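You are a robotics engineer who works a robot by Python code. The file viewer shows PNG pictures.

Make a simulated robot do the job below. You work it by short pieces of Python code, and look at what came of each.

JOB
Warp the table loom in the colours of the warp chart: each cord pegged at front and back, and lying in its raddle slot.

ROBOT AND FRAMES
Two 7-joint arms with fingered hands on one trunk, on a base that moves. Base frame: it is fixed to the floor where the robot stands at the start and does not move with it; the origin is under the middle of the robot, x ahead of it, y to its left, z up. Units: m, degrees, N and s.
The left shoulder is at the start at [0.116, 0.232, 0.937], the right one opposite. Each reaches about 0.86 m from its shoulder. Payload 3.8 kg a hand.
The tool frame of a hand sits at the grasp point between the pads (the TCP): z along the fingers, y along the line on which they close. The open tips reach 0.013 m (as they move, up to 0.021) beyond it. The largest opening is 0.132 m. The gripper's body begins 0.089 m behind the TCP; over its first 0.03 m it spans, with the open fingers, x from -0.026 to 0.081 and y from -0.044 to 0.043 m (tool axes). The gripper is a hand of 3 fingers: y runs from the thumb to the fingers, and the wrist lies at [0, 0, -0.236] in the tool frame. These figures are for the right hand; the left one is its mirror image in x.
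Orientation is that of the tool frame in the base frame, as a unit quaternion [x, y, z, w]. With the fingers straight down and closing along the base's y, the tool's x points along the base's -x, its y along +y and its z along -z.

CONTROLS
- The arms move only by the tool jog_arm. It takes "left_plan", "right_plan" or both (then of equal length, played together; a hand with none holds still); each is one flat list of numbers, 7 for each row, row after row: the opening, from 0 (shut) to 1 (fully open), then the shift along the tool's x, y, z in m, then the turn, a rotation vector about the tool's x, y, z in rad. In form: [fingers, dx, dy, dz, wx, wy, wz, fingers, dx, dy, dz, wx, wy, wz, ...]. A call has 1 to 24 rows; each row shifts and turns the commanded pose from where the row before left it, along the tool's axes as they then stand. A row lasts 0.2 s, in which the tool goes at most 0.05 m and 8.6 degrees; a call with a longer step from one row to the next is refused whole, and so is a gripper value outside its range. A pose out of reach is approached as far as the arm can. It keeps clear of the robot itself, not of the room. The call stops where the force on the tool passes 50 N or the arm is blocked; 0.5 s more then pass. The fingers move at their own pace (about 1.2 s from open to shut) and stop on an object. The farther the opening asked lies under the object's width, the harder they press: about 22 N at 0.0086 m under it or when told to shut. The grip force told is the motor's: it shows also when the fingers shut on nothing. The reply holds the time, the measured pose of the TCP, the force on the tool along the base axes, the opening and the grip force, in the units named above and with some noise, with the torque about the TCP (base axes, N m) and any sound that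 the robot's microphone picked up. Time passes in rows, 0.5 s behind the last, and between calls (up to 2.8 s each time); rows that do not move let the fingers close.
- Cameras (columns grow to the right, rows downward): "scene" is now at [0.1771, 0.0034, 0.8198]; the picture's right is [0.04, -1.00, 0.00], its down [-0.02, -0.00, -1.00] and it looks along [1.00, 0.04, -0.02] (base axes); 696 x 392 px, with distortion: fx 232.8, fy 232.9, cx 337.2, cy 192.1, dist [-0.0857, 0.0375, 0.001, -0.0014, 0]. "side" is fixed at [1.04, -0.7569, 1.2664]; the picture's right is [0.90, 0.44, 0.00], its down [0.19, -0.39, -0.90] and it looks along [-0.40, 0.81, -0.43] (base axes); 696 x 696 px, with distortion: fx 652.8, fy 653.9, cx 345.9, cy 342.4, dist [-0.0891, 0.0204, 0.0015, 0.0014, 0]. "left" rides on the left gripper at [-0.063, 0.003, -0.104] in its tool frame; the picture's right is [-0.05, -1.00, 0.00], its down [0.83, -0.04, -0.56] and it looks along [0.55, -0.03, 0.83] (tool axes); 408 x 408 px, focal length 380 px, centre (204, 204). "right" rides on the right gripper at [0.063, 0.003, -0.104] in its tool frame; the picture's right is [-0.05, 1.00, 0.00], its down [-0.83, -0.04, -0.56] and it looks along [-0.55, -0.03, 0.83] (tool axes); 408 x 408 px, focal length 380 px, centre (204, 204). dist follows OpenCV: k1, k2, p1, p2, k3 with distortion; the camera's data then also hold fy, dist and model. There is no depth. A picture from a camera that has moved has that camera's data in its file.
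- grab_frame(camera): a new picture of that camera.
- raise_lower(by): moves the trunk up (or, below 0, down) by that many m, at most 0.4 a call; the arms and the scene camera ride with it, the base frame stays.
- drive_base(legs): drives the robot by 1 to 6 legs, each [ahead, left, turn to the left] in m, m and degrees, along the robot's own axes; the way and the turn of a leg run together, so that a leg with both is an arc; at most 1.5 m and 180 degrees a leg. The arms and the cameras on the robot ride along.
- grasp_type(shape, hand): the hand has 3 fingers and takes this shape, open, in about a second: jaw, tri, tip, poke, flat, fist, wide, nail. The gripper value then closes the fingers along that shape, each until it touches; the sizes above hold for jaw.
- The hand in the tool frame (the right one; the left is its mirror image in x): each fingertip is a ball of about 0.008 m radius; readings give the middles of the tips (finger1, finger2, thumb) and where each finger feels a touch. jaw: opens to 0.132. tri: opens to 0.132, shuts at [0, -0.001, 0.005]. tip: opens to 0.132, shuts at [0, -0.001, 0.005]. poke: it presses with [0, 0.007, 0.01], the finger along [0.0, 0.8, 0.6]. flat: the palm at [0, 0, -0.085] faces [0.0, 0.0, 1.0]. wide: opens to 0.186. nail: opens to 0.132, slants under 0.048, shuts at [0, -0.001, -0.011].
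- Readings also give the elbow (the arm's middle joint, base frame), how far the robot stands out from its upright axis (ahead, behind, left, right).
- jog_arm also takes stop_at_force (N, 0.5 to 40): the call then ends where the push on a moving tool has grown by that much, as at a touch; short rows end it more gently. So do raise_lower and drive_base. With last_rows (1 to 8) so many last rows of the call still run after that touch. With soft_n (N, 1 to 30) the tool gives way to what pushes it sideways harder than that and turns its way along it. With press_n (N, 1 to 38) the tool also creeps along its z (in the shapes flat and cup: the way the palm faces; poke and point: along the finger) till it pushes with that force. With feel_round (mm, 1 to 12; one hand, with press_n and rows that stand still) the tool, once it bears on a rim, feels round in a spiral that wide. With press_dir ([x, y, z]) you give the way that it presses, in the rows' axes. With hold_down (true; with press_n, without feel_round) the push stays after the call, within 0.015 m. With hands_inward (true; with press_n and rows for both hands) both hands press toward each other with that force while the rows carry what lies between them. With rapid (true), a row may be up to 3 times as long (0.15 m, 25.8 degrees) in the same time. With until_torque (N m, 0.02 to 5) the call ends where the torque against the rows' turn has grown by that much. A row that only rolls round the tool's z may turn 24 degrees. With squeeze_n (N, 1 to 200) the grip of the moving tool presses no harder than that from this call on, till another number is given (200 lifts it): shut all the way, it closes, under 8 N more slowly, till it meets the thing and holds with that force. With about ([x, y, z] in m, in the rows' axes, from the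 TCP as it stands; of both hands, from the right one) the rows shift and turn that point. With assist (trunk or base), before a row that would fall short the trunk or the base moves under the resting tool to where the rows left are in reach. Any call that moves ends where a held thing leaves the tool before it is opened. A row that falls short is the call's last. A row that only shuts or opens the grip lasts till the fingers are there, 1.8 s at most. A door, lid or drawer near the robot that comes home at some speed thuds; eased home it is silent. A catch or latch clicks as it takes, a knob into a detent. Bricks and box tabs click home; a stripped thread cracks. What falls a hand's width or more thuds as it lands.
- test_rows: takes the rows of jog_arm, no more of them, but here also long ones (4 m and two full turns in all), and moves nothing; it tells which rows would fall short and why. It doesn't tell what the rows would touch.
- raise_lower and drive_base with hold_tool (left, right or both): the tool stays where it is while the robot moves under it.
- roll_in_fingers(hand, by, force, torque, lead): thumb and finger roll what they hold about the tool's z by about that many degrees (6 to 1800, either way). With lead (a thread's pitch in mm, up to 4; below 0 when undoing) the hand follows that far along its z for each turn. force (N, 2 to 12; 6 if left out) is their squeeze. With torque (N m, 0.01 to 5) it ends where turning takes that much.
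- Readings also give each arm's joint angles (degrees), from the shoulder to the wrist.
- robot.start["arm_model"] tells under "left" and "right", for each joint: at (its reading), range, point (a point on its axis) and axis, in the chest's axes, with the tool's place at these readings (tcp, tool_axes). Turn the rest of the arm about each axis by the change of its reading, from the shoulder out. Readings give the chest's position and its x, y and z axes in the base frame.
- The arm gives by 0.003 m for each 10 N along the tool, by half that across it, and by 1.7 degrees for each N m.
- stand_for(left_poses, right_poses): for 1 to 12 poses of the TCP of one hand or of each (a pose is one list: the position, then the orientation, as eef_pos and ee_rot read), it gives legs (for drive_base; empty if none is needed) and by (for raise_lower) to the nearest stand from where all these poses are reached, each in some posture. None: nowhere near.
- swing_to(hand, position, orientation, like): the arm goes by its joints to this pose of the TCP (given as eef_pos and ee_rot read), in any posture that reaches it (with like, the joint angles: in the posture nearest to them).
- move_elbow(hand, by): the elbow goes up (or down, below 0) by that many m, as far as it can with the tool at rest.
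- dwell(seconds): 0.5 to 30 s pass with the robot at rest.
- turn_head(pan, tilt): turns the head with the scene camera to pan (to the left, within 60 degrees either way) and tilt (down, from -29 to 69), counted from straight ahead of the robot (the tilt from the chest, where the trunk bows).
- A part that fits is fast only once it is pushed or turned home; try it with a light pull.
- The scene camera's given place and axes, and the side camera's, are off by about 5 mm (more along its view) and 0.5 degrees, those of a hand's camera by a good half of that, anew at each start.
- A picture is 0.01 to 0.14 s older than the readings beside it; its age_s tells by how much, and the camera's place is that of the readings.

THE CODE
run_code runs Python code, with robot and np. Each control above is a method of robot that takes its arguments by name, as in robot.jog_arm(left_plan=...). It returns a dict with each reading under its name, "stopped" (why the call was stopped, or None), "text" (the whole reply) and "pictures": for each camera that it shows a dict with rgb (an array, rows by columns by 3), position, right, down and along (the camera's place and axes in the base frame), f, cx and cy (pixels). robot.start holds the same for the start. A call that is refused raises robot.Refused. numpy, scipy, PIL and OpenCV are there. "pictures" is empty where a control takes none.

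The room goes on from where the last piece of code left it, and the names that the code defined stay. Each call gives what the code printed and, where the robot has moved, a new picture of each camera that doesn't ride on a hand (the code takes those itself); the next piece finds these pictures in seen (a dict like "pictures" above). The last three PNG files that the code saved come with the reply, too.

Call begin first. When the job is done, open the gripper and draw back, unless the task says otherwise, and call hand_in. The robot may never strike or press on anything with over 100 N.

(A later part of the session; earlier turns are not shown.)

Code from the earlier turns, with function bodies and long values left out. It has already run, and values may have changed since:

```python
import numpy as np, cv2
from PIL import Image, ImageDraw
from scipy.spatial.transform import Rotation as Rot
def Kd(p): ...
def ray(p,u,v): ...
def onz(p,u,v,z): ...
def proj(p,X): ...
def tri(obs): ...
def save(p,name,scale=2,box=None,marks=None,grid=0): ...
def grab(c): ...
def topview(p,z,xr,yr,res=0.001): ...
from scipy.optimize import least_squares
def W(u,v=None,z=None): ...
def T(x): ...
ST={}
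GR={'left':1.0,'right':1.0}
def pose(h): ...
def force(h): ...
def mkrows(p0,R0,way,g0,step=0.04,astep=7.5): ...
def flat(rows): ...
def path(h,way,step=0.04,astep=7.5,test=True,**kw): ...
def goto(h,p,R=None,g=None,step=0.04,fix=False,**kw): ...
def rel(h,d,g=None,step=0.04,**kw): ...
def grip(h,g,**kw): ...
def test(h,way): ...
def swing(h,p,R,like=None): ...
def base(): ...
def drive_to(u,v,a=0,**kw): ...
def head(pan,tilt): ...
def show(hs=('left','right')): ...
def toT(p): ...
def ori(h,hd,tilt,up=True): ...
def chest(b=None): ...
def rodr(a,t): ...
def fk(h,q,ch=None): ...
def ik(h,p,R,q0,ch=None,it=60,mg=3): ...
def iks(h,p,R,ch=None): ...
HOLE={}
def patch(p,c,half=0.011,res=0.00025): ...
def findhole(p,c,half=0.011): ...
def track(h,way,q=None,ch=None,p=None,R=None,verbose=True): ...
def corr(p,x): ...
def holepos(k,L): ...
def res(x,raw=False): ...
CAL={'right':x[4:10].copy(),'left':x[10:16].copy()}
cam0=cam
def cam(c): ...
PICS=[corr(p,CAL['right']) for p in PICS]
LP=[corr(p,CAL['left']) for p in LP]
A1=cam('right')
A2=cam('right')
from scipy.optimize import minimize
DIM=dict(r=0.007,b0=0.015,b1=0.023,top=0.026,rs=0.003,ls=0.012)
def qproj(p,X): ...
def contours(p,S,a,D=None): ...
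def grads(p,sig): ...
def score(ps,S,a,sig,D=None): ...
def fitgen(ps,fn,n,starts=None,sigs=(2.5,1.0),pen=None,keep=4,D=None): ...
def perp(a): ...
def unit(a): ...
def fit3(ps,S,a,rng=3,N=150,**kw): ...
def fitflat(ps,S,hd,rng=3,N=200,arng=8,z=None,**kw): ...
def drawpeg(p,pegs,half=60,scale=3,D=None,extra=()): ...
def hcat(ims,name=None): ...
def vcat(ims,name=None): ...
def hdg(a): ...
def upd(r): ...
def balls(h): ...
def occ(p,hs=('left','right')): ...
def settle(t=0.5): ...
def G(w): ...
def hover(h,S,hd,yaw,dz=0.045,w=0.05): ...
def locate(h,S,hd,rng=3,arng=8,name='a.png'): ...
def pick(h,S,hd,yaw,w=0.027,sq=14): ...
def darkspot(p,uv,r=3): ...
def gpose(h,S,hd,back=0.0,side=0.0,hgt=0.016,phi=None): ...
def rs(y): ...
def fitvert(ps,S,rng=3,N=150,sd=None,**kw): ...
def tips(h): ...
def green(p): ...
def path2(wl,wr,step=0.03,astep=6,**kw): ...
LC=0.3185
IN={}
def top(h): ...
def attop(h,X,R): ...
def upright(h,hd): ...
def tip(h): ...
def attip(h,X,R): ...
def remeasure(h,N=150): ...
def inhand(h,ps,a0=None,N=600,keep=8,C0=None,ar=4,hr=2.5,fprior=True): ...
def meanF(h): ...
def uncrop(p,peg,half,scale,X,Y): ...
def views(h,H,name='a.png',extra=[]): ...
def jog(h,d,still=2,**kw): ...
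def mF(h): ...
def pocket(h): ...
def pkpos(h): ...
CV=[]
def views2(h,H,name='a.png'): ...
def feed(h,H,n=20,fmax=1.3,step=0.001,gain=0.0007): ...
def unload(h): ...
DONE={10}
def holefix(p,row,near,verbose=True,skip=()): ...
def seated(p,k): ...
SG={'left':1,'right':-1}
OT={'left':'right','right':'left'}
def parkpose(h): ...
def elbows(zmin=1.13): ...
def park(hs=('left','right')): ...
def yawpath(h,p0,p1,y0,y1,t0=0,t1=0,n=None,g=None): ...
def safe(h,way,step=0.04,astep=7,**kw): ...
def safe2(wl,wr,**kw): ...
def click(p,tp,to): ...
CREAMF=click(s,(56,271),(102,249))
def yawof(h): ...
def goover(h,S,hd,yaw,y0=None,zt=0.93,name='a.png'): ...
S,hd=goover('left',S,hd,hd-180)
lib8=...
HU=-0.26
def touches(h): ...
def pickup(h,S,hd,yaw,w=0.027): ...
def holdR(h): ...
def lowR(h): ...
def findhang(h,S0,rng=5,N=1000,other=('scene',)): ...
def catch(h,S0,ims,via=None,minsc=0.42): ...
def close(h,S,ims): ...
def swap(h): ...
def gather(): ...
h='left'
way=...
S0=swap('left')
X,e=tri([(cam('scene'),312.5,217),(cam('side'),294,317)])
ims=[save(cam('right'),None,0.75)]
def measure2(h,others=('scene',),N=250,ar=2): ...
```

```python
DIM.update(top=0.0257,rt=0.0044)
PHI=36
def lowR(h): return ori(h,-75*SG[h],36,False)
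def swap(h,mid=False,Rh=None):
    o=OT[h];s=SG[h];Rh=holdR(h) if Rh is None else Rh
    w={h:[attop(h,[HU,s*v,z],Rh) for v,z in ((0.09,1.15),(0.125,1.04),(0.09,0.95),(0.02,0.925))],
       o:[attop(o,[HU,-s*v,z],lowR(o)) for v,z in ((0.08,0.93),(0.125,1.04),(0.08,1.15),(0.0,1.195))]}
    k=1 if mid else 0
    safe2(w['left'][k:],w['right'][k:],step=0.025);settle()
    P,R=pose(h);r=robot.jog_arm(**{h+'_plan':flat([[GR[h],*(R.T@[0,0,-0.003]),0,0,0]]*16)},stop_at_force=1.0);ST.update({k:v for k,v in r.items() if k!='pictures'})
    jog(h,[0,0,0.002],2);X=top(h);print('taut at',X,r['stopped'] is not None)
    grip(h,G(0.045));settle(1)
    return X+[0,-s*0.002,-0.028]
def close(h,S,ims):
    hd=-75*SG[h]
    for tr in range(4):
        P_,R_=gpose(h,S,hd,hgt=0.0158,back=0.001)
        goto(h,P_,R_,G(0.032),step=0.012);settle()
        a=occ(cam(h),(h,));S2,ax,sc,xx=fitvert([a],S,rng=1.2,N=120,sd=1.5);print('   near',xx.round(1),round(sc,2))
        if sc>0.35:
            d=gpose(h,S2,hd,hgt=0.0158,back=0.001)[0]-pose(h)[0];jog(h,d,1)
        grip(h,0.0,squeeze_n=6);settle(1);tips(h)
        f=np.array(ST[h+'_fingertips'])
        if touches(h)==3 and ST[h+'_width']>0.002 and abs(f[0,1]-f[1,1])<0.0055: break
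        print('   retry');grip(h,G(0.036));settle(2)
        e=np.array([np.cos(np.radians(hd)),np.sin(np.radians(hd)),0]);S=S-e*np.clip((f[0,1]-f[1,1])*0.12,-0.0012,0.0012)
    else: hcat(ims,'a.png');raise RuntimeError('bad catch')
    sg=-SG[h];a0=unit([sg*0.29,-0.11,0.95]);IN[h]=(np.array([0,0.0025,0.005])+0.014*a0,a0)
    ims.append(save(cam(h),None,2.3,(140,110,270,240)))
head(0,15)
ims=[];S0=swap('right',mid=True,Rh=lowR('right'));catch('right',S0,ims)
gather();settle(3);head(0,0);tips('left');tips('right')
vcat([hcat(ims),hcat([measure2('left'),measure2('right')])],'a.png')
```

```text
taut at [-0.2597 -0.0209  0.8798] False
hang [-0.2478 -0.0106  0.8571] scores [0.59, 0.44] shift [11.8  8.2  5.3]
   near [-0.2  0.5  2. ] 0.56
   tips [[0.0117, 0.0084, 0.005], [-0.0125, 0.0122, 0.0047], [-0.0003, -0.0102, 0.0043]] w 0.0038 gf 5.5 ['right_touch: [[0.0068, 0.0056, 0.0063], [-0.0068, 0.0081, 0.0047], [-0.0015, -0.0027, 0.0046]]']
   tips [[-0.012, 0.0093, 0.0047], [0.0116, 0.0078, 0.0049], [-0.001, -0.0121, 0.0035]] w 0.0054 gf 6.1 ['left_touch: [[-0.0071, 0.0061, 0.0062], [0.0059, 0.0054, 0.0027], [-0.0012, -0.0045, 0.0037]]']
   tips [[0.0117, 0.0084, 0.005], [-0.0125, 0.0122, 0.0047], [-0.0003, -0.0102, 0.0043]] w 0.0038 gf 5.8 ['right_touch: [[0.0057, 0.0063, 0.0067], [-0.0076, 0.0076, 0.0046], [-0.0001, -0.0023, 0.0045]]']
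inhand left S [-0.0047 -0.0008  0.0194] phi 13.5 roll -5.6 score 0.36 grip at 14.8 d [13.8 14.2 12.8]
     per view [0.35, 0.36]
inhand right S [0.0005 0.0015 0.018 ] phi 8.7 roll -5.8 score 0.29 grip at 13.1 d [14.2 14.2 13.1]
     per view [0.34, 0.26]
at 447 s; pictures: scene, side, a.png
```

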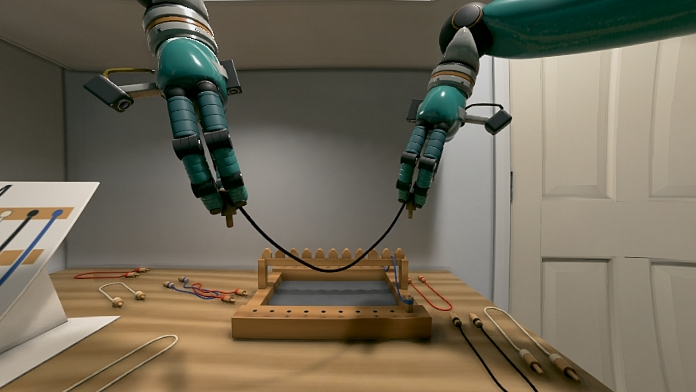

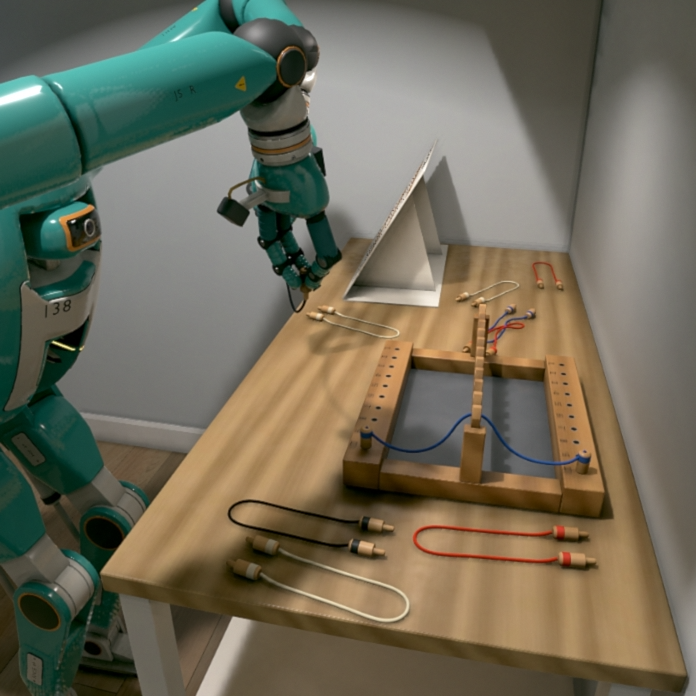

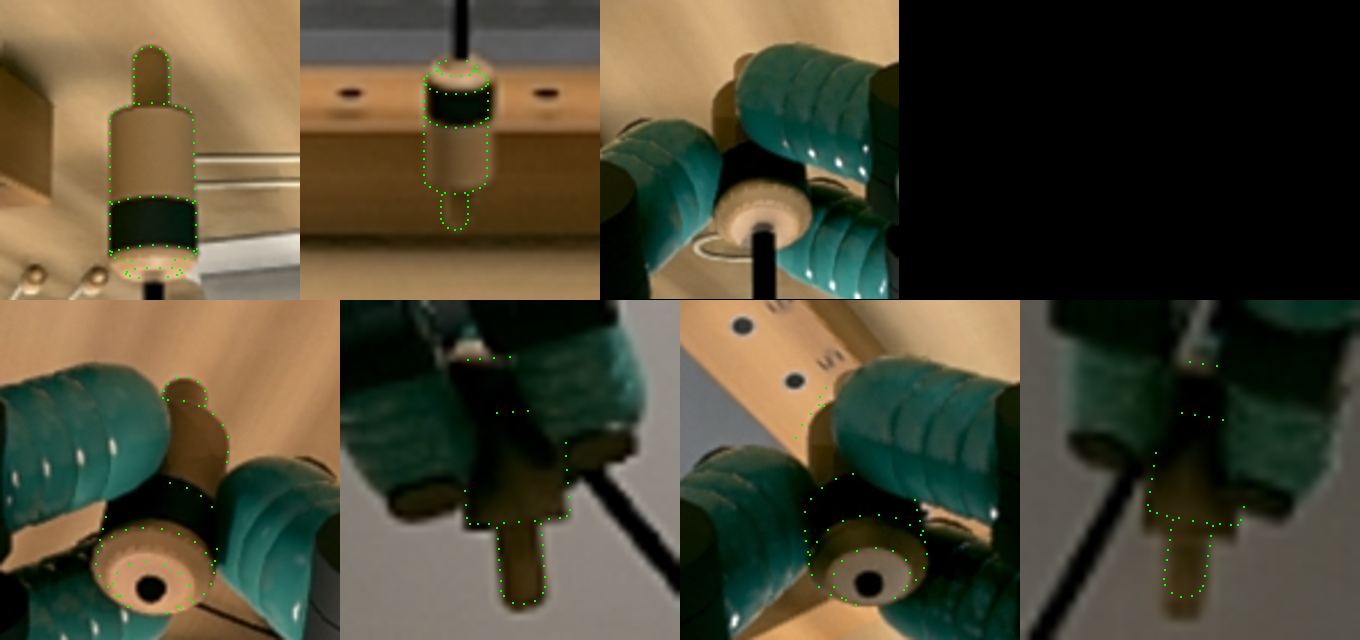

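```python
def shifted(p,d):
    q=dict(p);q['position']=p['position']+d[0]*1e-3*p['right']+d[1]*1e-3*p['down']
    if 'occ' in p: q['occ']=[(c+d[0]*1e-3*p['right']+d[1]*1e-3*p['down'],r) for c,r in p['occ']]
    return q
def measure2(h,others=('scene',),N=200,ar=2,ps=None):
    ps=ps or [occ(cam(h),(h,))]+[occ(cam(c)) for c in others]
    for p in ps: grads(p,2.0);grads(p,1.0)
    P,R=ps[0]['pose'];sg=-SG[h];ft=np.array(ST[h+'_fingertips']);St0,a0=IN[h]
    def dist(C,aa): v=ft-C;return np.linalg.norm(v-np.outer(v@aa,aa),axis=1)*1e3
    def fp(C,aa): d=dist(C,aa);return np.array([(d[0]-d[1])/1.2,(d[2]-12.8)/0.8,(d[0]+d[1]-28.2)/2.0])
    C0=np.r_[least_squares(lambda c:fp(np.r_[c*1e-3,0.005],a0),[0,2.]).x*1e-3,0.005]
    b=np.array([0,1.,0]);b=unit(b-(b@a0)*a0);c=np.cross(a0,b);m=len(ps)-1
    def loc(x): return C0+(x[0]*b+x[1]*c)*1e-3,unit(a0+0.05*(x[3]*b+x[4]*c))
    def peg(x): C,aa=loc(x);return P+R@(C+aa*(0.0145+x[2]*1e-3)),R@aa
    def views(x): return [ps[0]]+[shifted(p,x[5+2*i:7+2*i]) for i,p in enumerate(ps[1:])]
    def f(x,sig): return -score(views(x),*peg(x),sig)+0.008*np.sum(fp(*loc(x))**2)+0.008*np.sum((x[5:]/1.3)**2)
    g=np.random.default_rng(1);n=5+2*m
    st=[np.zeros(n)]+list(g.normal(size=(N*3,n))*([0.7,0.7,2,ar*.7,ar]+[1,1]*m))
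    best=[]
    for _,i in sorted((f(s,2.0),i) for i,s in enumerate(st))[:6]:
        x=st[i]
        for sig in (2.0,1.0,1.0):
            o=minimize(f,x,args=(sig,),method='Nelder-Mead',options=dict(initial_simplex=np.vstack([x,x+np.eye(n)*0.5*sig]),xatol=0.03,fatol=2e-4,maxfev=70*n));x=o.x
        best.append((o.fun,x))
    x=min(best,key=lambda b:b[0])[1];S,a=peg(x);St,at=R.T@(S-P),R.T@a;IN[h]=(St,at)
    print(h,'S',St,'phi',round(np.degrees(np.arctan2(sg*at[0],at[2])),1),'roll',round(np.degrees(np.arcsin(at[1])),1),'grip at',round(14.5+x[2],1),'d',dist(*loc(x)).round(1),'off',x[5:].round(1),[round(float(score([p],S,a,1.0)),2) for p in views(x)])
    o=[]
    for p in views(x):
        d=(S-p['position'])@p['along'];hf=int(round(0.021*p['f']/d))+3;o.append(drawpeg(p,[(S,a)],hf,170/hf))
    return hcat(o)
m=hcat([measure2('left'),measure2('right')])
def atview(h,H,cams,half=0.019,size=200):
    o=[];P,R=pose(h);St,at=IN[h];S,a=P+R@St,R@at;ps=[]
    for c in cams:
        p=occ(cam(c));ps.append(p);d=(H-p['position'])@p['along'];hf=int(round(half*p['f']/d));u,w=proj(p,H+[0,0,0.007]);box=(int(u)-hf,int(w)-hf,int(u)+hf,int(w)+hf)
        x0,y0=max(box[0],0),max(box[1],0);crop=p['rgb'][y0:box[3],x0:box[2]];q=dict(p)
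        q['rgb']=(255*np.clip(p['rgb']/max(60,np.percentile(crop,97)*1.1),0,1)**0.7).astype(np.uint8)
        scl=size/hf;im=save(q,None,scl,box,marks=[proj(p,H)]);dr=ImageDraw.Draw(im)
        uv,nn,vis,K=contours(p,S,a)
        for t,v,k in zip(uv,vis,K):
            if v and k in('stub','tip','sh'):
                X=(t[0]-box[0]+.5)*scl;Y=(t[1]-box[1]+.5)*scl;dr.rectangle([X-1,Y-1,X,Y],fill=(0,255,255))
        # +u and +v arrows of 2 mm from the hole, moved to a corner
        for dv,col,nm in (([.003,0,0],(255,0,0),'u'),([0,.003,0],(255,255,0),'v')):
            e=(proj(p,H+dv)-proj(p,H))*scl;dr.line([45,45,45+e[0],45+e[1]],fill=col,width=2);dr.text((45+e[0]*1.2,40+e[1]*1.2),nm,fill=col)
        o.append(im)
    return hcat(o)
def precise(h,H,dz,R):
    goto(h,*attip(h,H+[0,0,dz+0.006],R),step=0.01);E=[]
    for i in range(3):
        jog(h,[0,0,-0.002],1);E.append(tip(h)-H-[0,0,dz+0.004-0.002*i])
    e=np.mean(E,0);jog(h,-e,2);print('   corrected',(e*1000).round(1))
def tofront(n):
    Hf=HOLE['f',n];vh=Hf[1];Rl=upright('left',-88);Rr=upright('right',45)
    drive_to(-0.545,vh+0.06,0);elbows()
    safe2([attop('left',[-0.125,vh+0.06,1.0],Rl),attip('left',Hf+[0,0,0.03],Rl)],[attop('right',[0.06,vh-0.04,1.03],Rr),attop('right',[0.07,vh-0.005,1.05],Rr)],step=0.025)
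    precise('left',Hf,0.005,Rl);b=base();head(np.degrees(np.arctan2(vh-b[1],0.3)),35);show()
    return atview('left',Hf,('left','scene','side'))
n=9;vcat([m,tofront(n)],'a.png')
```

```text
left S [-0.0045 -0.0008  0.0193] phi 13.1 roll -5.6 grip at 14.8 d [13.8 14.2 12.8] off [ 0.3 -0.6] [0.36, 0.39]
right S [0.0005 0.0027 0.018 ] phi 8.9 roll -2.5 grip at 13.1 d [14.1 14.  13.5] off [ 0.1 -2.1] [0.36, 0.34]
   corrected [ 0.  -1.5 -0.3]
left p [-0.1232 -0.1026  0.8578] x [ 0.05 -0.97  0.22] z [-0.09 -0.23 -0.97] w 0.0054 gf 5.6 F [-0.4  0.1  0.3] q [130.0, 33.7, -113.8, 99.7, -59.0, 42.5, 76.0] elb [-0.17  0.19  1.25]
right p [ 0.0712 -0.1116  1.0417] x [-0.7  -0.7  -0.15] z [ 0.08  0.14 -0.99] w 0.0038 gf 6.2 F [-0.1 -0.7  1.1] q [116.8, 41.0, -69.8, 61.6, 98.9, -93.2, -87.4] elb [-0.16 -0.34  1.21]
base [-0.544 -0.045 -0.4  ] trunk [-0.424, 0.057] t 457.9
at 458 s; pictures: scene, side, a.png
```

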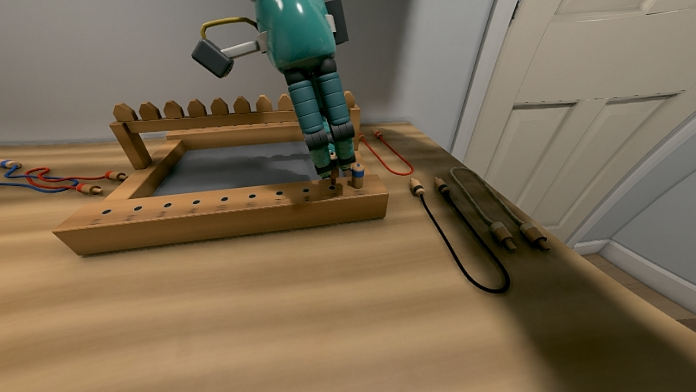

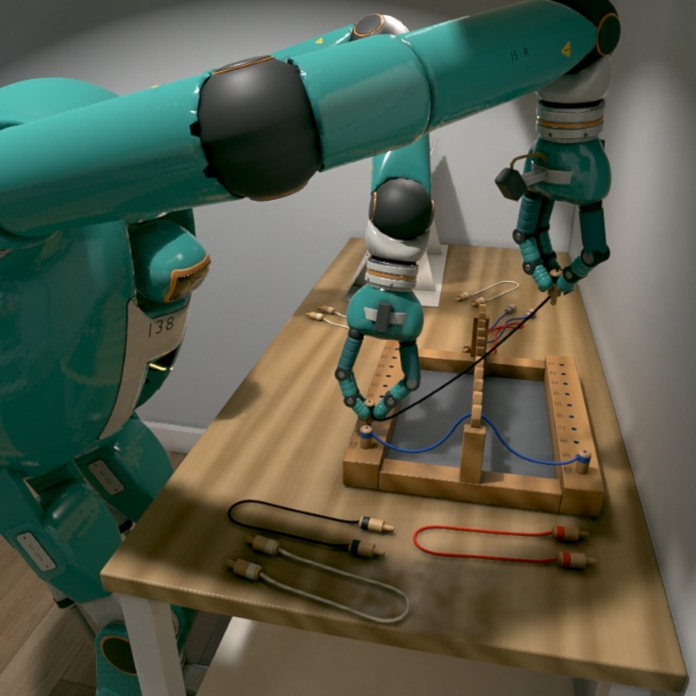

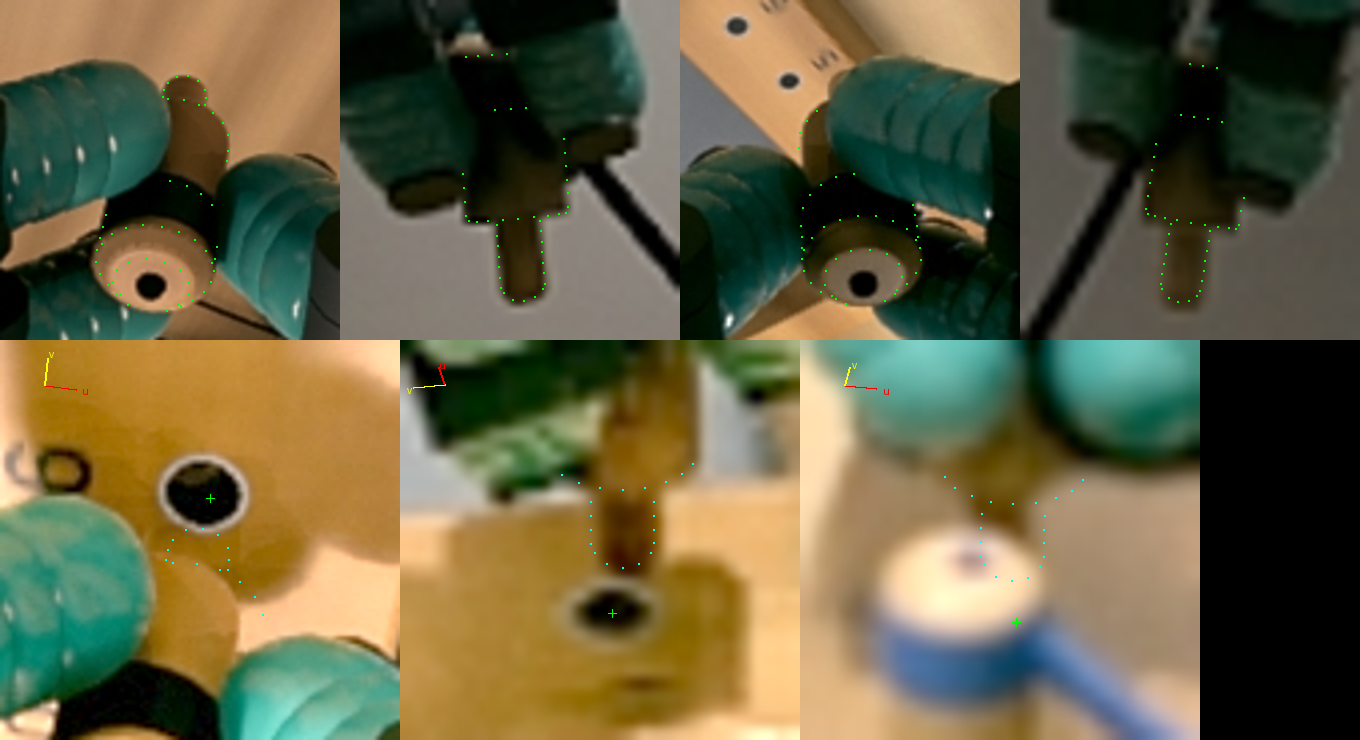

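```python
def maskhole(p,H):
    p['occ']=p.get('occ',[])+[(p['position']+0.5*(H-p['position']),0.0026)];return p
Hf=HOLE['f',n];tips('left')
jog('left',[0,0,0.006],3)
ps=[maskhole(occ(cam(c),('left',)),Hf) for c in ('left','scene')]
m=measure2('left',ps=ps,ar=1.2)
print(tip('left')-Hf)
vcat([m,atview('left',Hf,('left','scene','side'))],'a.png')
```

```text
tips [[-0.012, 0.0093, 0.0047], [0.0116, 0.0078, 0.0049], [-0.001, -0.0121, 0.0035]] w 0.0054 gf 5.6 ['left_touch: [[-0.0064, 0.0061, 0.0062], [0.0062, 0.0047, 0.0034], [-0.0008, -0.0056, 0.0038]]']
left S [-0.0024  0.0009  0.0164] phi 5.3 roll -5.2 grip at 11.5 d [12.9 14.1 14.2] off [ 0.4 -0.9] [0.36, 0.28]
[-0.0019 -0.0024  0.0138]
at 459 s; pictures: scene, side, a.png
```

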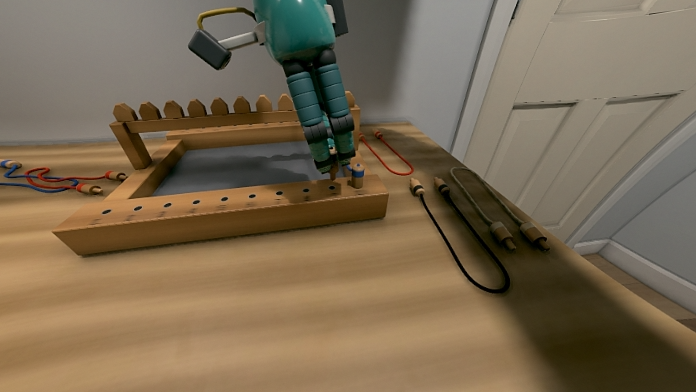

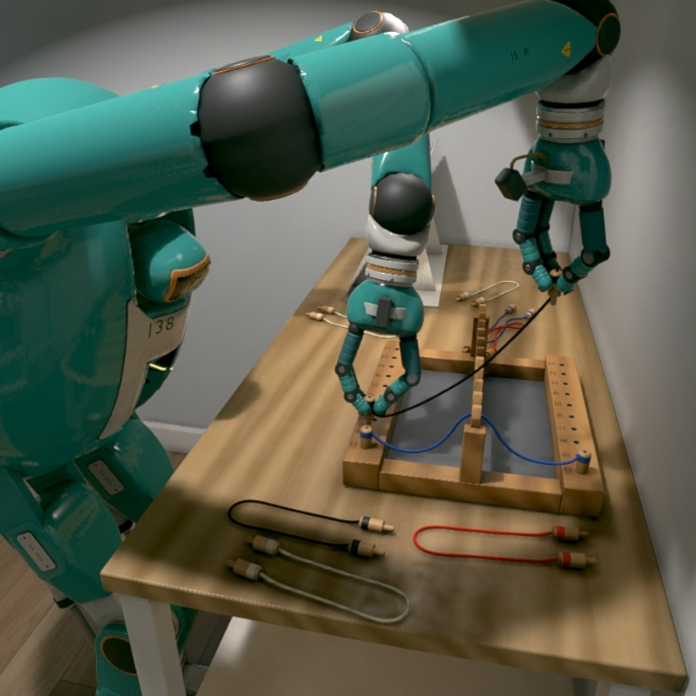

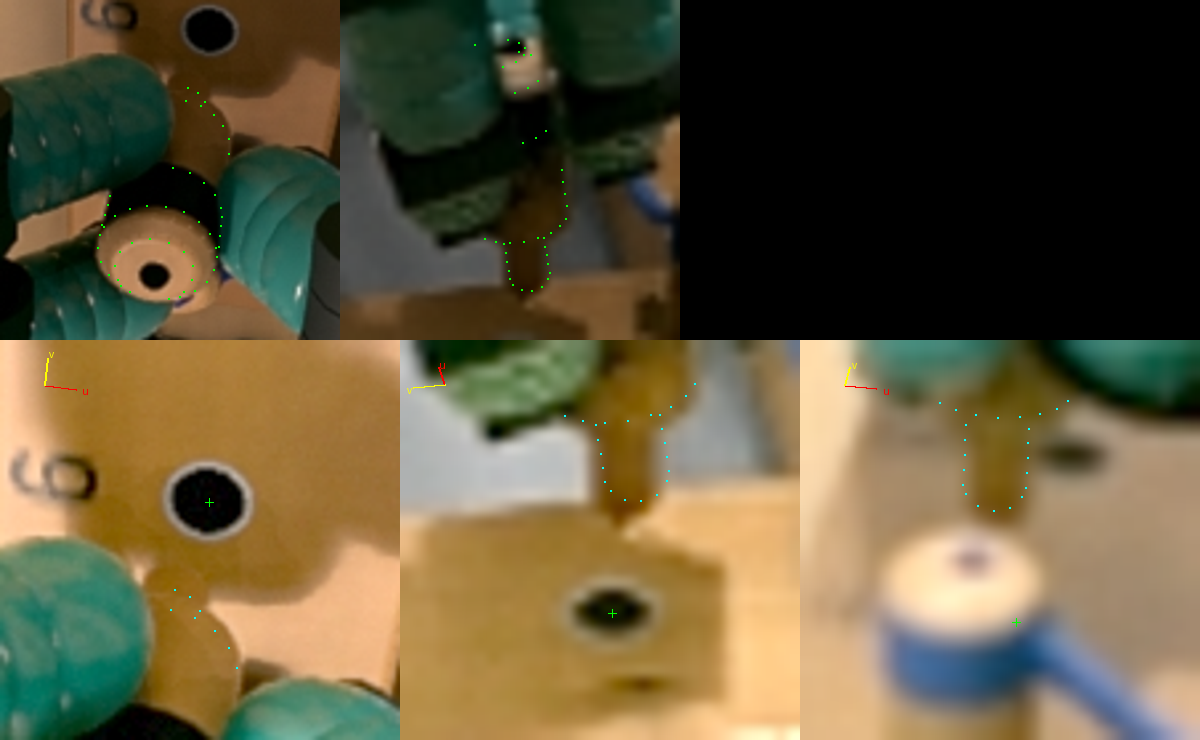

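```python
def mount(p):
    P,R=p['pose'];return np.r_[R.T@(p['position']-P)*1000,R.T@p['along']*1000]
for p in PICS[:6]: print(mount(p).round(1))
for p in CV+[ps[0],cam('left')]: print(mount(p).round(1))
print(ST['left_ee_rot'],ST['left_eef_pos']); r=robot.grab_frame(camera='left');print(r['text'],r['taken'])
```

```text
[  65.7    4.8 -105.2 -555.8  -19.8  831.1]
[  66.     5.3 -105.9 -556.6  -22.2  830.5]
[  64.9    5.1 -106.5 -556.2  -23.8  830.8]
[  65.4    5.6 -104.4 -555.   -21.1  831.5]
[  66.4    4.4 -106.8 -557.5  -18.6  829.9]
[  66.4    6.2 -107.8 -555.4  -25.8  831.1]
[ -63.5    3.4 -101.5  554.5  -26.4  831.8]
[ -65.4    2.7 -101.8  555.5  -27.6  831.1]
[ -64.     4.3 -103.   553.5  -27.7  832.4]
[ -63.5    3.1 -101.2  555.9  -28.1  830.9]
[ -63.5    3.1 -101.2  555.9  -28.1  830.9]
[0.796, -0.593, 0.061, 0.106] [0.7671, -0.1311, 0.8623]
taken
at 459 s; pictures: none, as the robot has not moved
```

```python
MS={'left':[],'right':[]}
def addm(h,p):
    P,R=p['pose'];MS[h].append((R.T@(p['position']-P),R.T@np.stack([p['right'],p['down'],p['along']],1)))
for p in PICS+[A1,A2]: addm('right',p)
for p in LP+CV: addm('left',p)
def getm(h): return np.mean([m[0] for m in MS[h]],0),Rot.from_matrix([m[1] for m in MS[h]]).mean().as_matrix()
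print(getm('left')[0],getm('right')[0])
_last={}
def cam(c,own=False):
    q=corr(cam0(c),CAL[c]);q['name']=c
    if c in MS:
        key=tuple(q['position'].round(4))
        if _last.get(c)!=key: addm(c,q);_last[c]=key
        t,M=getm(c);P,R=q['pose'];pos=P+R@t;Rc=R@M
        if not own:
            pos=(pos+q['position'])/2;Rc=Rot.from_matrix([Rc,np.stack([q['right'],q['down'],q['along']],1)]).mean().as_matrix()
        q['position']=pos;q['right'],q['down'],q['along']=Rc.T
    return q
def measure(h,others=('scene',),**kw):
    return measure2(h,ps=[occ(cam(h,True),(h,))]+[occ(cam(c)) for c in others],**kw)
def atview(h,H,cams,half=0.019,size=200):
    o=[];P,R=pose(h);St,at=IN[h];S,a=P+R@St,R@at
    for c in cams:
        p=occ(cam(c,c==h));d=(H-p['position'])@p['along'];hf=int(round(half*p['f']/d));u,w=proj(p,H+[0,0,0.007]);box=(int(u)-hf,int(w)-hf,int(u)+hf,int(w)+hf)
        x0,y0=max(box[0],0),max(box[1],0);crop=p['rgb'][y0:box[3],x0:box[2]];q=dict(p)
        q['rgb']=(255*np.clip(p['rgb']/max(60,np.percentile(crop,97)*1.15),0,1)**0.8).astype(np.uint8)
        scl=size/hf;im=save(q,None,scl,box,marks=[proj(p,H)]);dr=ImageDraw.Draw(im)
        uv,nn,vis,K=contours(p,S,a)
        for t,v,k in zip(uv,vis,K):
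            if v and k in('stub','tip','sh'):
                X=(t[0]-box[0]+.5)*scl;Y=(t[1]-box[1]+.5)*scl;dr.rectangle([X-1,Y-1,X,Y],fill=(0,255,255))
        for dv,col,nm in (([.003,0,0],(255,0,0),'u'),([0,.003,0],(255,255,0),'v')):
            e=(proj(p,H+dv)-proj(p,H))*scl;dr.line([45,45,45+e[0],45+e[1]],fill=col,width=2);dr.text((45+e[0]*1.2,40+e[1]*1.2),nm,fill=col)
        o.append(im)
    print('   model tip-hole',((tip(h)-H)*1000).round(1))
    return hcat(o)
def tofront(n,drive=True):
    Hf=HOLE['f',n];vh=Hf[1];Rl=upright('left',-88);Rr=upright('right',45)
    if drive: drive_to(-0.545,vh+0.06,0);elbows()
    b=base()
    safe2([attop('left',[-0.17,b[1]+0.01,1.035],Rl)],[attop('right',[0.06,vh-0.05,1.04],Rr)],step=0.025);head(0,0);settle(1)
    m=measure('left');Rl=upright('left',-88)
    safe2([attop('left',[-0.125,vh+0.02,0.96],Rl),attip('left',Hf+[0,0,0.03],Rl)],[attop('right',[0.06,vh-0.02,1.04],Rr),attop('right',[0.07,vh-0.005,1.05],Rr)],step=0.025)
    head(np.degrees(np.arctan2(vh-b[1],0.3)),35);precise('left',Hf,0.006,Rl)
    return vcat([m,atview('left',Hf,('left','scene','side'))])
IN['left']=(np.array([-0.0045,0.0,0.0193]),unit([-0.22,-0.1,0.97]))
jog('left',[0,0,0.04]);tofront(n,False).save('a.png')
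```

```text
[-0.0648  0.0034 -0.1021] [ 0.0656  0.0052 -0.1058]
left S [-0.0035  0.0011  0.0177] phi 9.4 roll -5.2 grip at 13.0 d [12.7 13.8 13. ] off [-0.6  0.3] [0.33, 0.39]
   corrected [-0.6 -1.6 -1.6]
   model tip-hole [-0.9 -0.9  7.3]
at 473 s; pictures: scene, side, a.png
```

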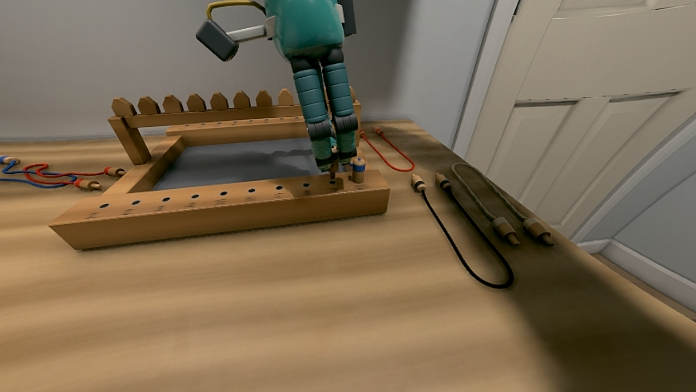

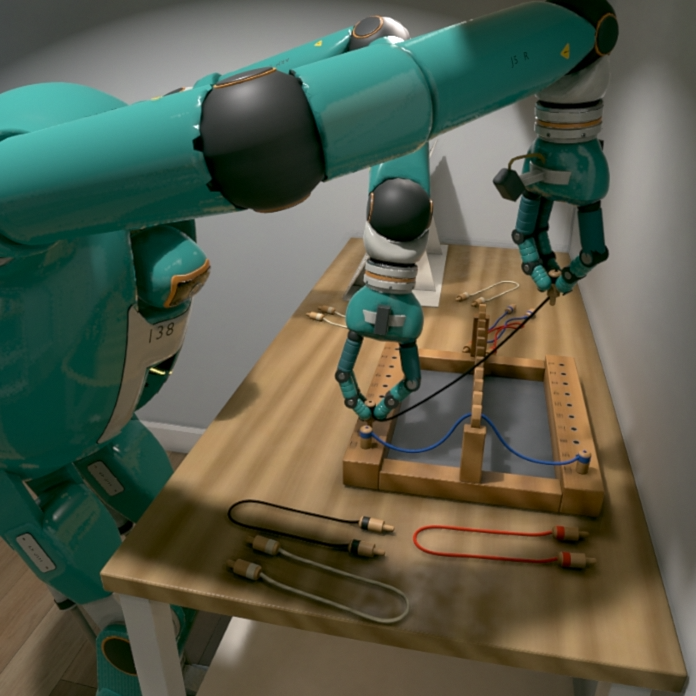

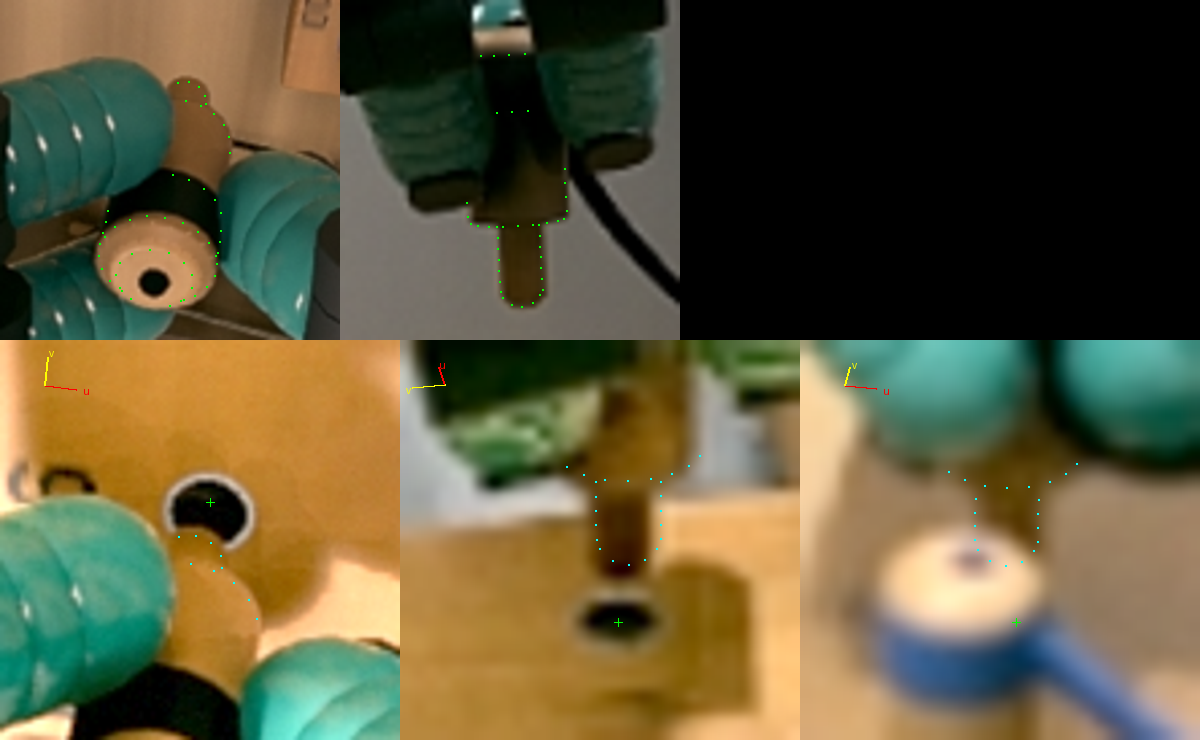

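```python
def insert(h,H,corr=(0,0)):
    log=[]
    def step(dz,gain):
        F=mF(h);lat=np.where(np.abs(F[:2])>0.35,np.clip(F[:2]*gain,-.0005,.0005),0)
        r=jog(h,[lat[0],lat[1],-dz],4);F=mF(h);d=(tip(h)-H)*1000;log.append('%.1f:%.1f'%(d[2],F[2]))
        return F,d,'snap' in r['text']
    jog(h,[corr[0]*1e-3,corr[1]*1e-3,-0.002],4);zs=[]
    for i in range(22):
        F,d,sn=step(0.001,0.0006);zs.append(d[2])
        if F[2]>2.3 or d[2]<-6.5: break
    dep=np.mean(zs[-2:]);print('   stage1',' '.join(log),'lat',F[:2],d[:2].round(1));log.clear()
    if dep>-1.8:
        jog(h,[0,0,0.008],2);print('   MISS? depth',dep);return False
    grip(h,0.0,squeeze_n=10);jog(h,[0,0,0],4);snap=False
    for i in range(22):
        F,d,sn=step(0.001,0.0004);snap|=sn
        if F[2]>(9.5 if snap else 12): break
    print('   stage2',' '.join(log),'lat',F[:2],d[:2].round(1),'snap',snap)
    return 'snap' if snap else 'in'
def letgo(h,w=0.027):
    unload(h);jog(h,[0,0,0.0005],1);grip(h,G(w));settle();jog(h,[0,0,0.022],1);jog(h,[0,0,0.03],1)
res_=insert('left',Hf,(0.5,0.3));print(res_)
atview('left',Hf,('left','scene','side')).save('a.png')
```

```text
stage1 3.5:-0.2 3.3:-0.2 2.8:-0.2 0.6:0.1 -0.6:0.2 -1.2:0.0 -1.6:0.7 -2.4:1.5 -2.8:1.9 -4.4:1.9 -6.0:2.5 lat [ 0.51 -0.05] [ 0.1 -0.1]
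   !! heard: snap
   stage2 -6.7:3.8 -7.0:4.3 -8.2:5.4 -9.3:5.7 -7.8:6.2 -10.5:5.3 -11.4:5.1 -13.2:4.9 -13.3:5.7 -13.6:8.0 -12.5:8.0 -12.8:9.8 lat [ 1.1  -0.43] [ 1.4 -0.3] snap True
snap
   model tip-hole [  1.4  -0.3 -12.8]
at 502 s; pictures: scene, side, a.png
```

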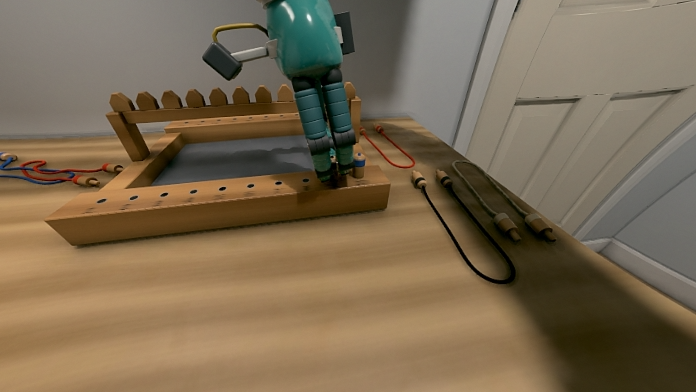

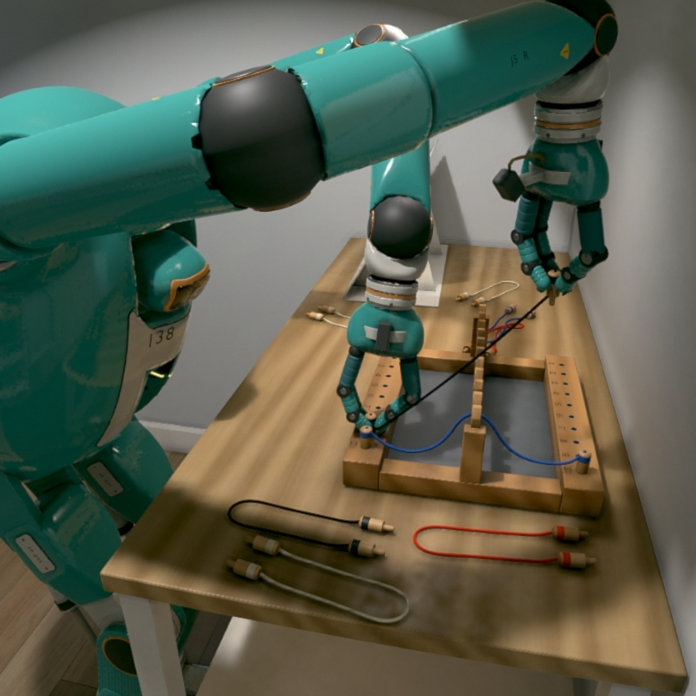

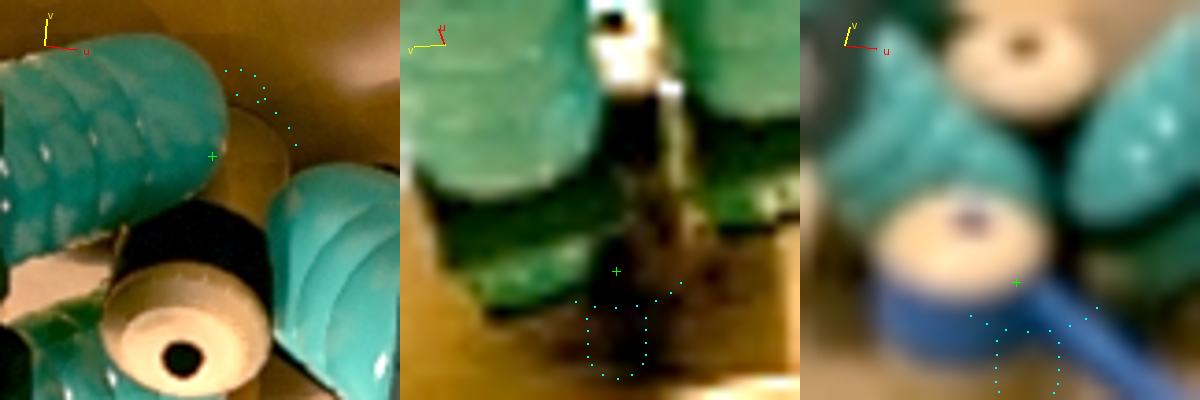

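```python
def obspose(n,z): return [0.10,HOLE['b',n][1]+0.092,z],ori('left',-80,30,False),G(0.10)
def toback(n):
    Hb=HOLE['b',n];vh=Hb[1]
    P,R=pose('left')
    safe('left',[(P+[-0.01,0.09,0.06],ori('left',-85,25,False),G(0.05))])
    Rr=upright('right',45)
    safe('right',[attop('right',[0.12,vh,0.99],Rr),attip('right',Hb+[0,0,0.06],Rr)],step=0.02)
    safe('left',[([0.0,vh+0.13,0.98],ori('left',-85,30,False),G(0.10)),obspose(n,0.905)],step=0.03);settle()
    return lineback(n)
def lineback(n):
    Hb=HOLE['b',n]
    m=measure('right',('left',));Rr=upright('right',45)
    s=cam('scene');u,w=proj(s,[0,Hb[1],0.885]);sl=save(s,None,4.25,(u-40,w-40,u+40,w+40),marks=[(u,w)])
    safe2([obspose(n,0.868)],[attip('right',Hb+[0,0,0.02],Rr)],step=0.012)
    precise('right',Hb,0.006,Rr)
    return vcat([hcat([m,sl]),atview('right',Hb,('left','right','side'))])
jog('right',[0,0,-0.03]);tips('right');letgo('left')
toback(n).save('a.png');show()
```

```text
tips [[0.0117, 0.0084, 0.005], [-0.0125, 0.0122, 0.0047], [0.0005, -0.0088, 0.0037]] w 0.0038 gf 5.8 ['right_touch: [[0.0066, 0.0062, 0.005], [-0.0067, 0.0092, 0.005], [-0.0008, -0.0018, 0.0037]]']
right S [0.0002 0.0034 0.0189] phi 3.8 roll -4.8 grip at 14.1 d [13.  13.9 13.5] off [-0.7  1. ] [0.28, 0.25]
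   corrected [ 0.6 -0.2 -0.7]
   model tip-hole [ 0.5 -1.1  4.6]
left p [ 0.1002 -0.0105  0.8687] x [ 0.15 -0.85  0.5 ] z [ 0.09 -0.49 -0.87] w 0.0978 gf 0.0 F [-0.2  0.1  0.1] q [114.2, 43.8, -102.6, 63.8, -44.9, 49.8, 37.0] elb [-0.16  0.27  1.16]
right p [ 0.1291 -0.1062  0.8554] x [-0.71 -0.7  -0.06] z [-0.01  0.1  -1.  ] w 0.0037 gf 6.4 F [ 0.4 -0.   1.5] q [109.9, 15.5, -74.1, 14.5, 94.8, -85.3, -113.0] elb [-0.16 -0.21  1.11]
base [-0.544 -0.045 -0.4  ] trunk [-0.415, 0.067] t 523.3
at 523 s; pictures: scene, side, a.png
```

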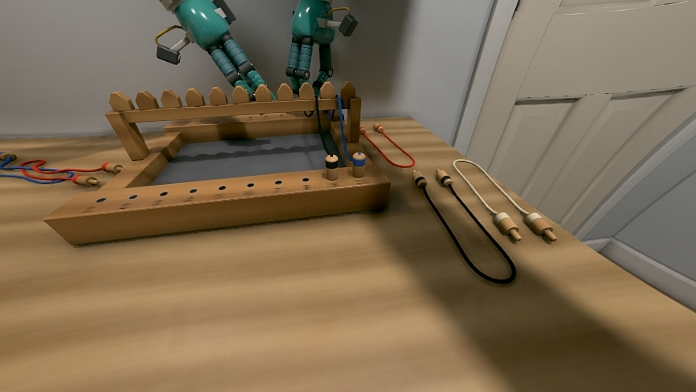

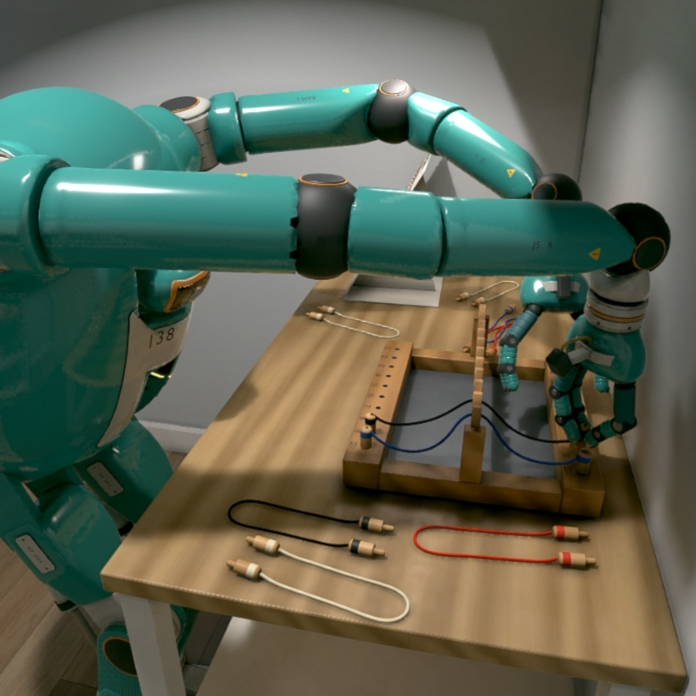

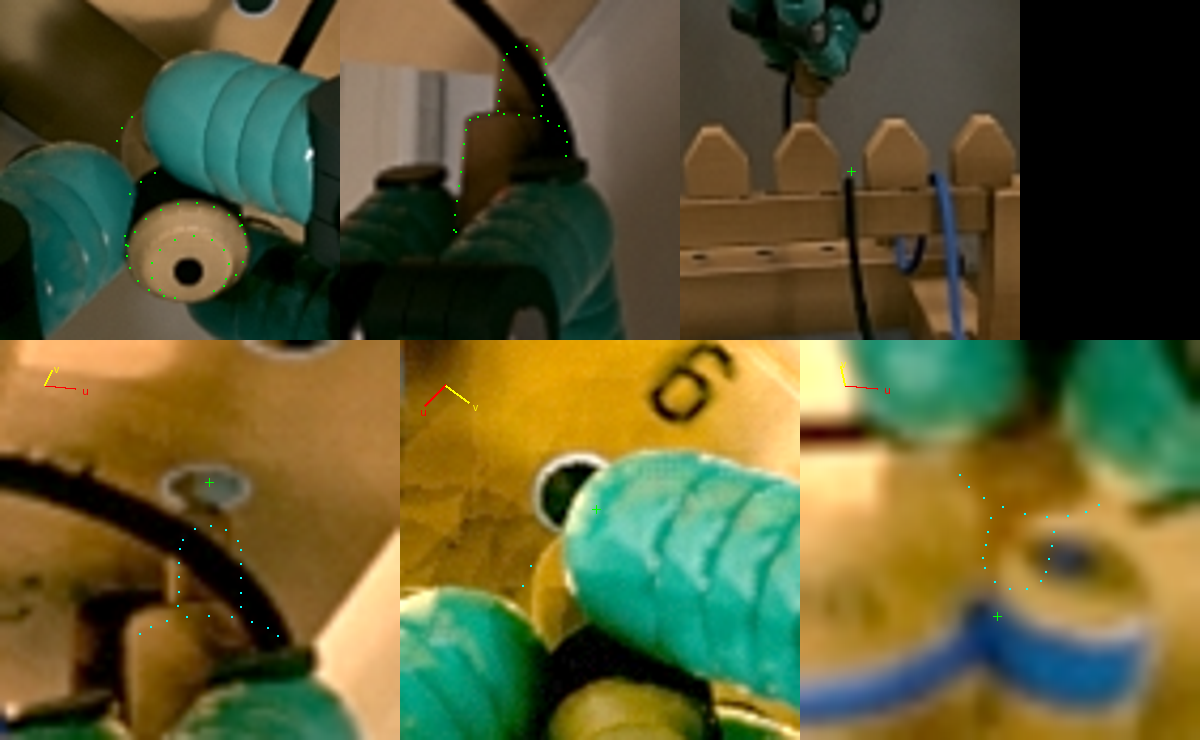

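```python
for i in range(1,11): HOLE['b',i]=HOLE['b',i]+[0.0004,-0.0012,0]
Hb=HOLE['b',n]
jog('right',[0.0009,-0.0012,0.001],2)
a=atview('right',Hb,('left','right'))
res_=insert('right',Hb);print(res_)
hcat([a,atview('right',Hb,('left',))],'a.png')
```

```text
model tip-hole [1.1 1.  7.3]
   stage1 4.3:-0.0 3.1:0.2 1.5:-0.0 0.9:0.0 -0.3:0.1 -1.5:0.3 -2.6:0.8 -4.0:2.3 -3.5:1.9 -3.7:2.0 -3.9:2.3 lat [0.34 0.1 ] [ 0.7 -1. ]
   !! heard: snap
   stage2 -6.9:3.3 -7.2:4.1 -7.1:5.0 -7.1:4.7 -7.5:5.2 -7.2:6.7 -9.1:5.1 -11.8:4.8 -12.4:4.1 -12.7:6.2 -12.7:5.8 -12.9:7.8 -12.8:9.2 -13.3:10.1 lat [1.2  0.99] [ 1.5 -1.8] snap True
snap
   model tip-hole [  1.5  -1.8 -13.3]
at 555 s; pictures: scene, side, a.png
```

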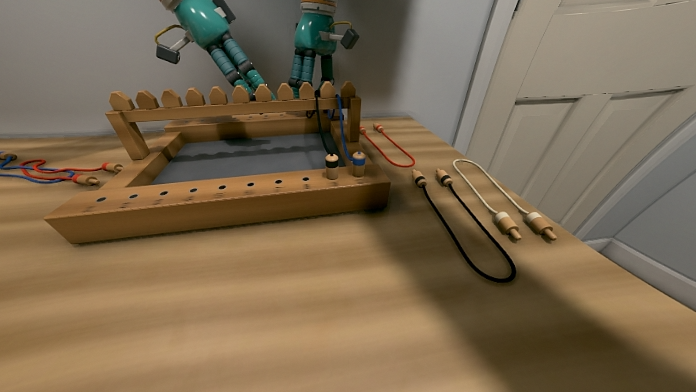

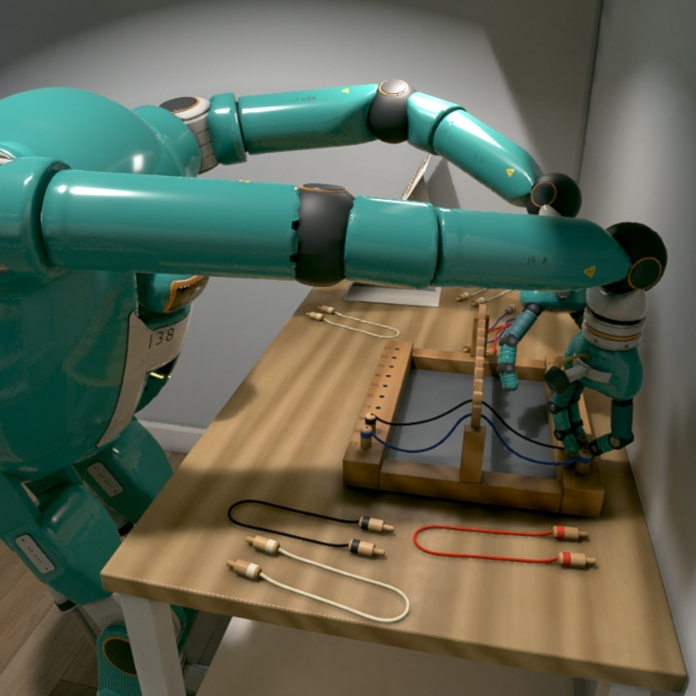

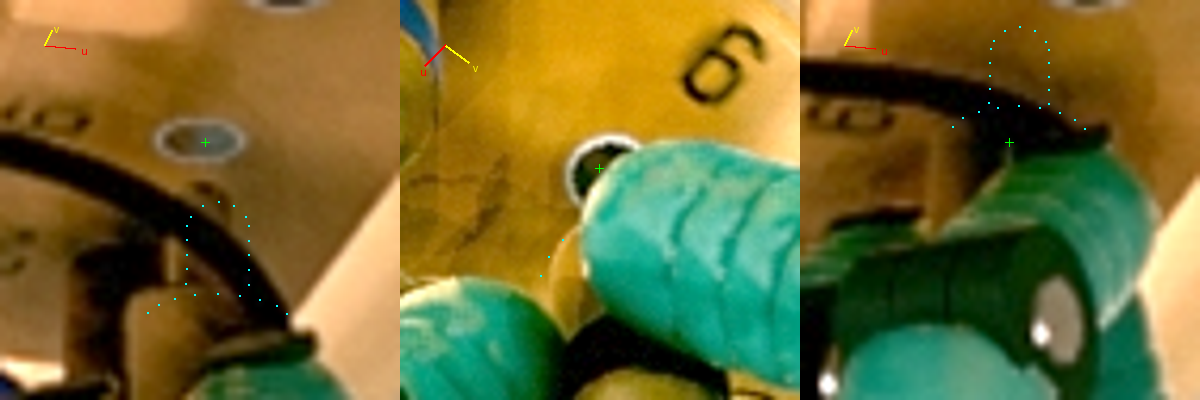

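```python
def finish(n):
    letgo('right');a=cam('left')
    vh=HOLE['b',n][1]
    safe('right',[([0.04,vh-0.10,0.99],ori('right',55,15,False))]);settle()
    im=hcat([save(a,None,1),seated(occ(cam('left'),('left',)),('b',n))]);DONE.add(n)
    safe('left',[([0.05,vh+0.15,0.98],ori('left',-80,25,False))]);park();elbows()
    return im
im=finish(9)
drive_to(-0.72,0,0);head(0,25)
S,hd=CREAMF;print(ST['left_joint angles'])
M,R,g=hover('left',S,hd,hd-180);track('left',[(M+[0,0,0.1],R),(M-[0,0,0.045],R)])
im.save('b.png')
```

```text
holes [[-0.4, -0.0], [-0.5, -0.1], [-0.5, -0.2]]
   seated ('b', 9) height 0.8 score 0.45
[142.0, 88.6, -113.4, 122.6, -60.6, 58.8, 66.0]
   [109  94 -85 119 -78  81 117] 0.0 elb [-0.51  0.52  1.21] wr [-0.3   0.32  1.17]
   [ 87  86 -84 117 -95  67 121] 0.0001 elb [-0.48  0.51  1.15] wr [-0.3   0.32  1.03]
at 572 s; pictures: scene, side, b.png
```

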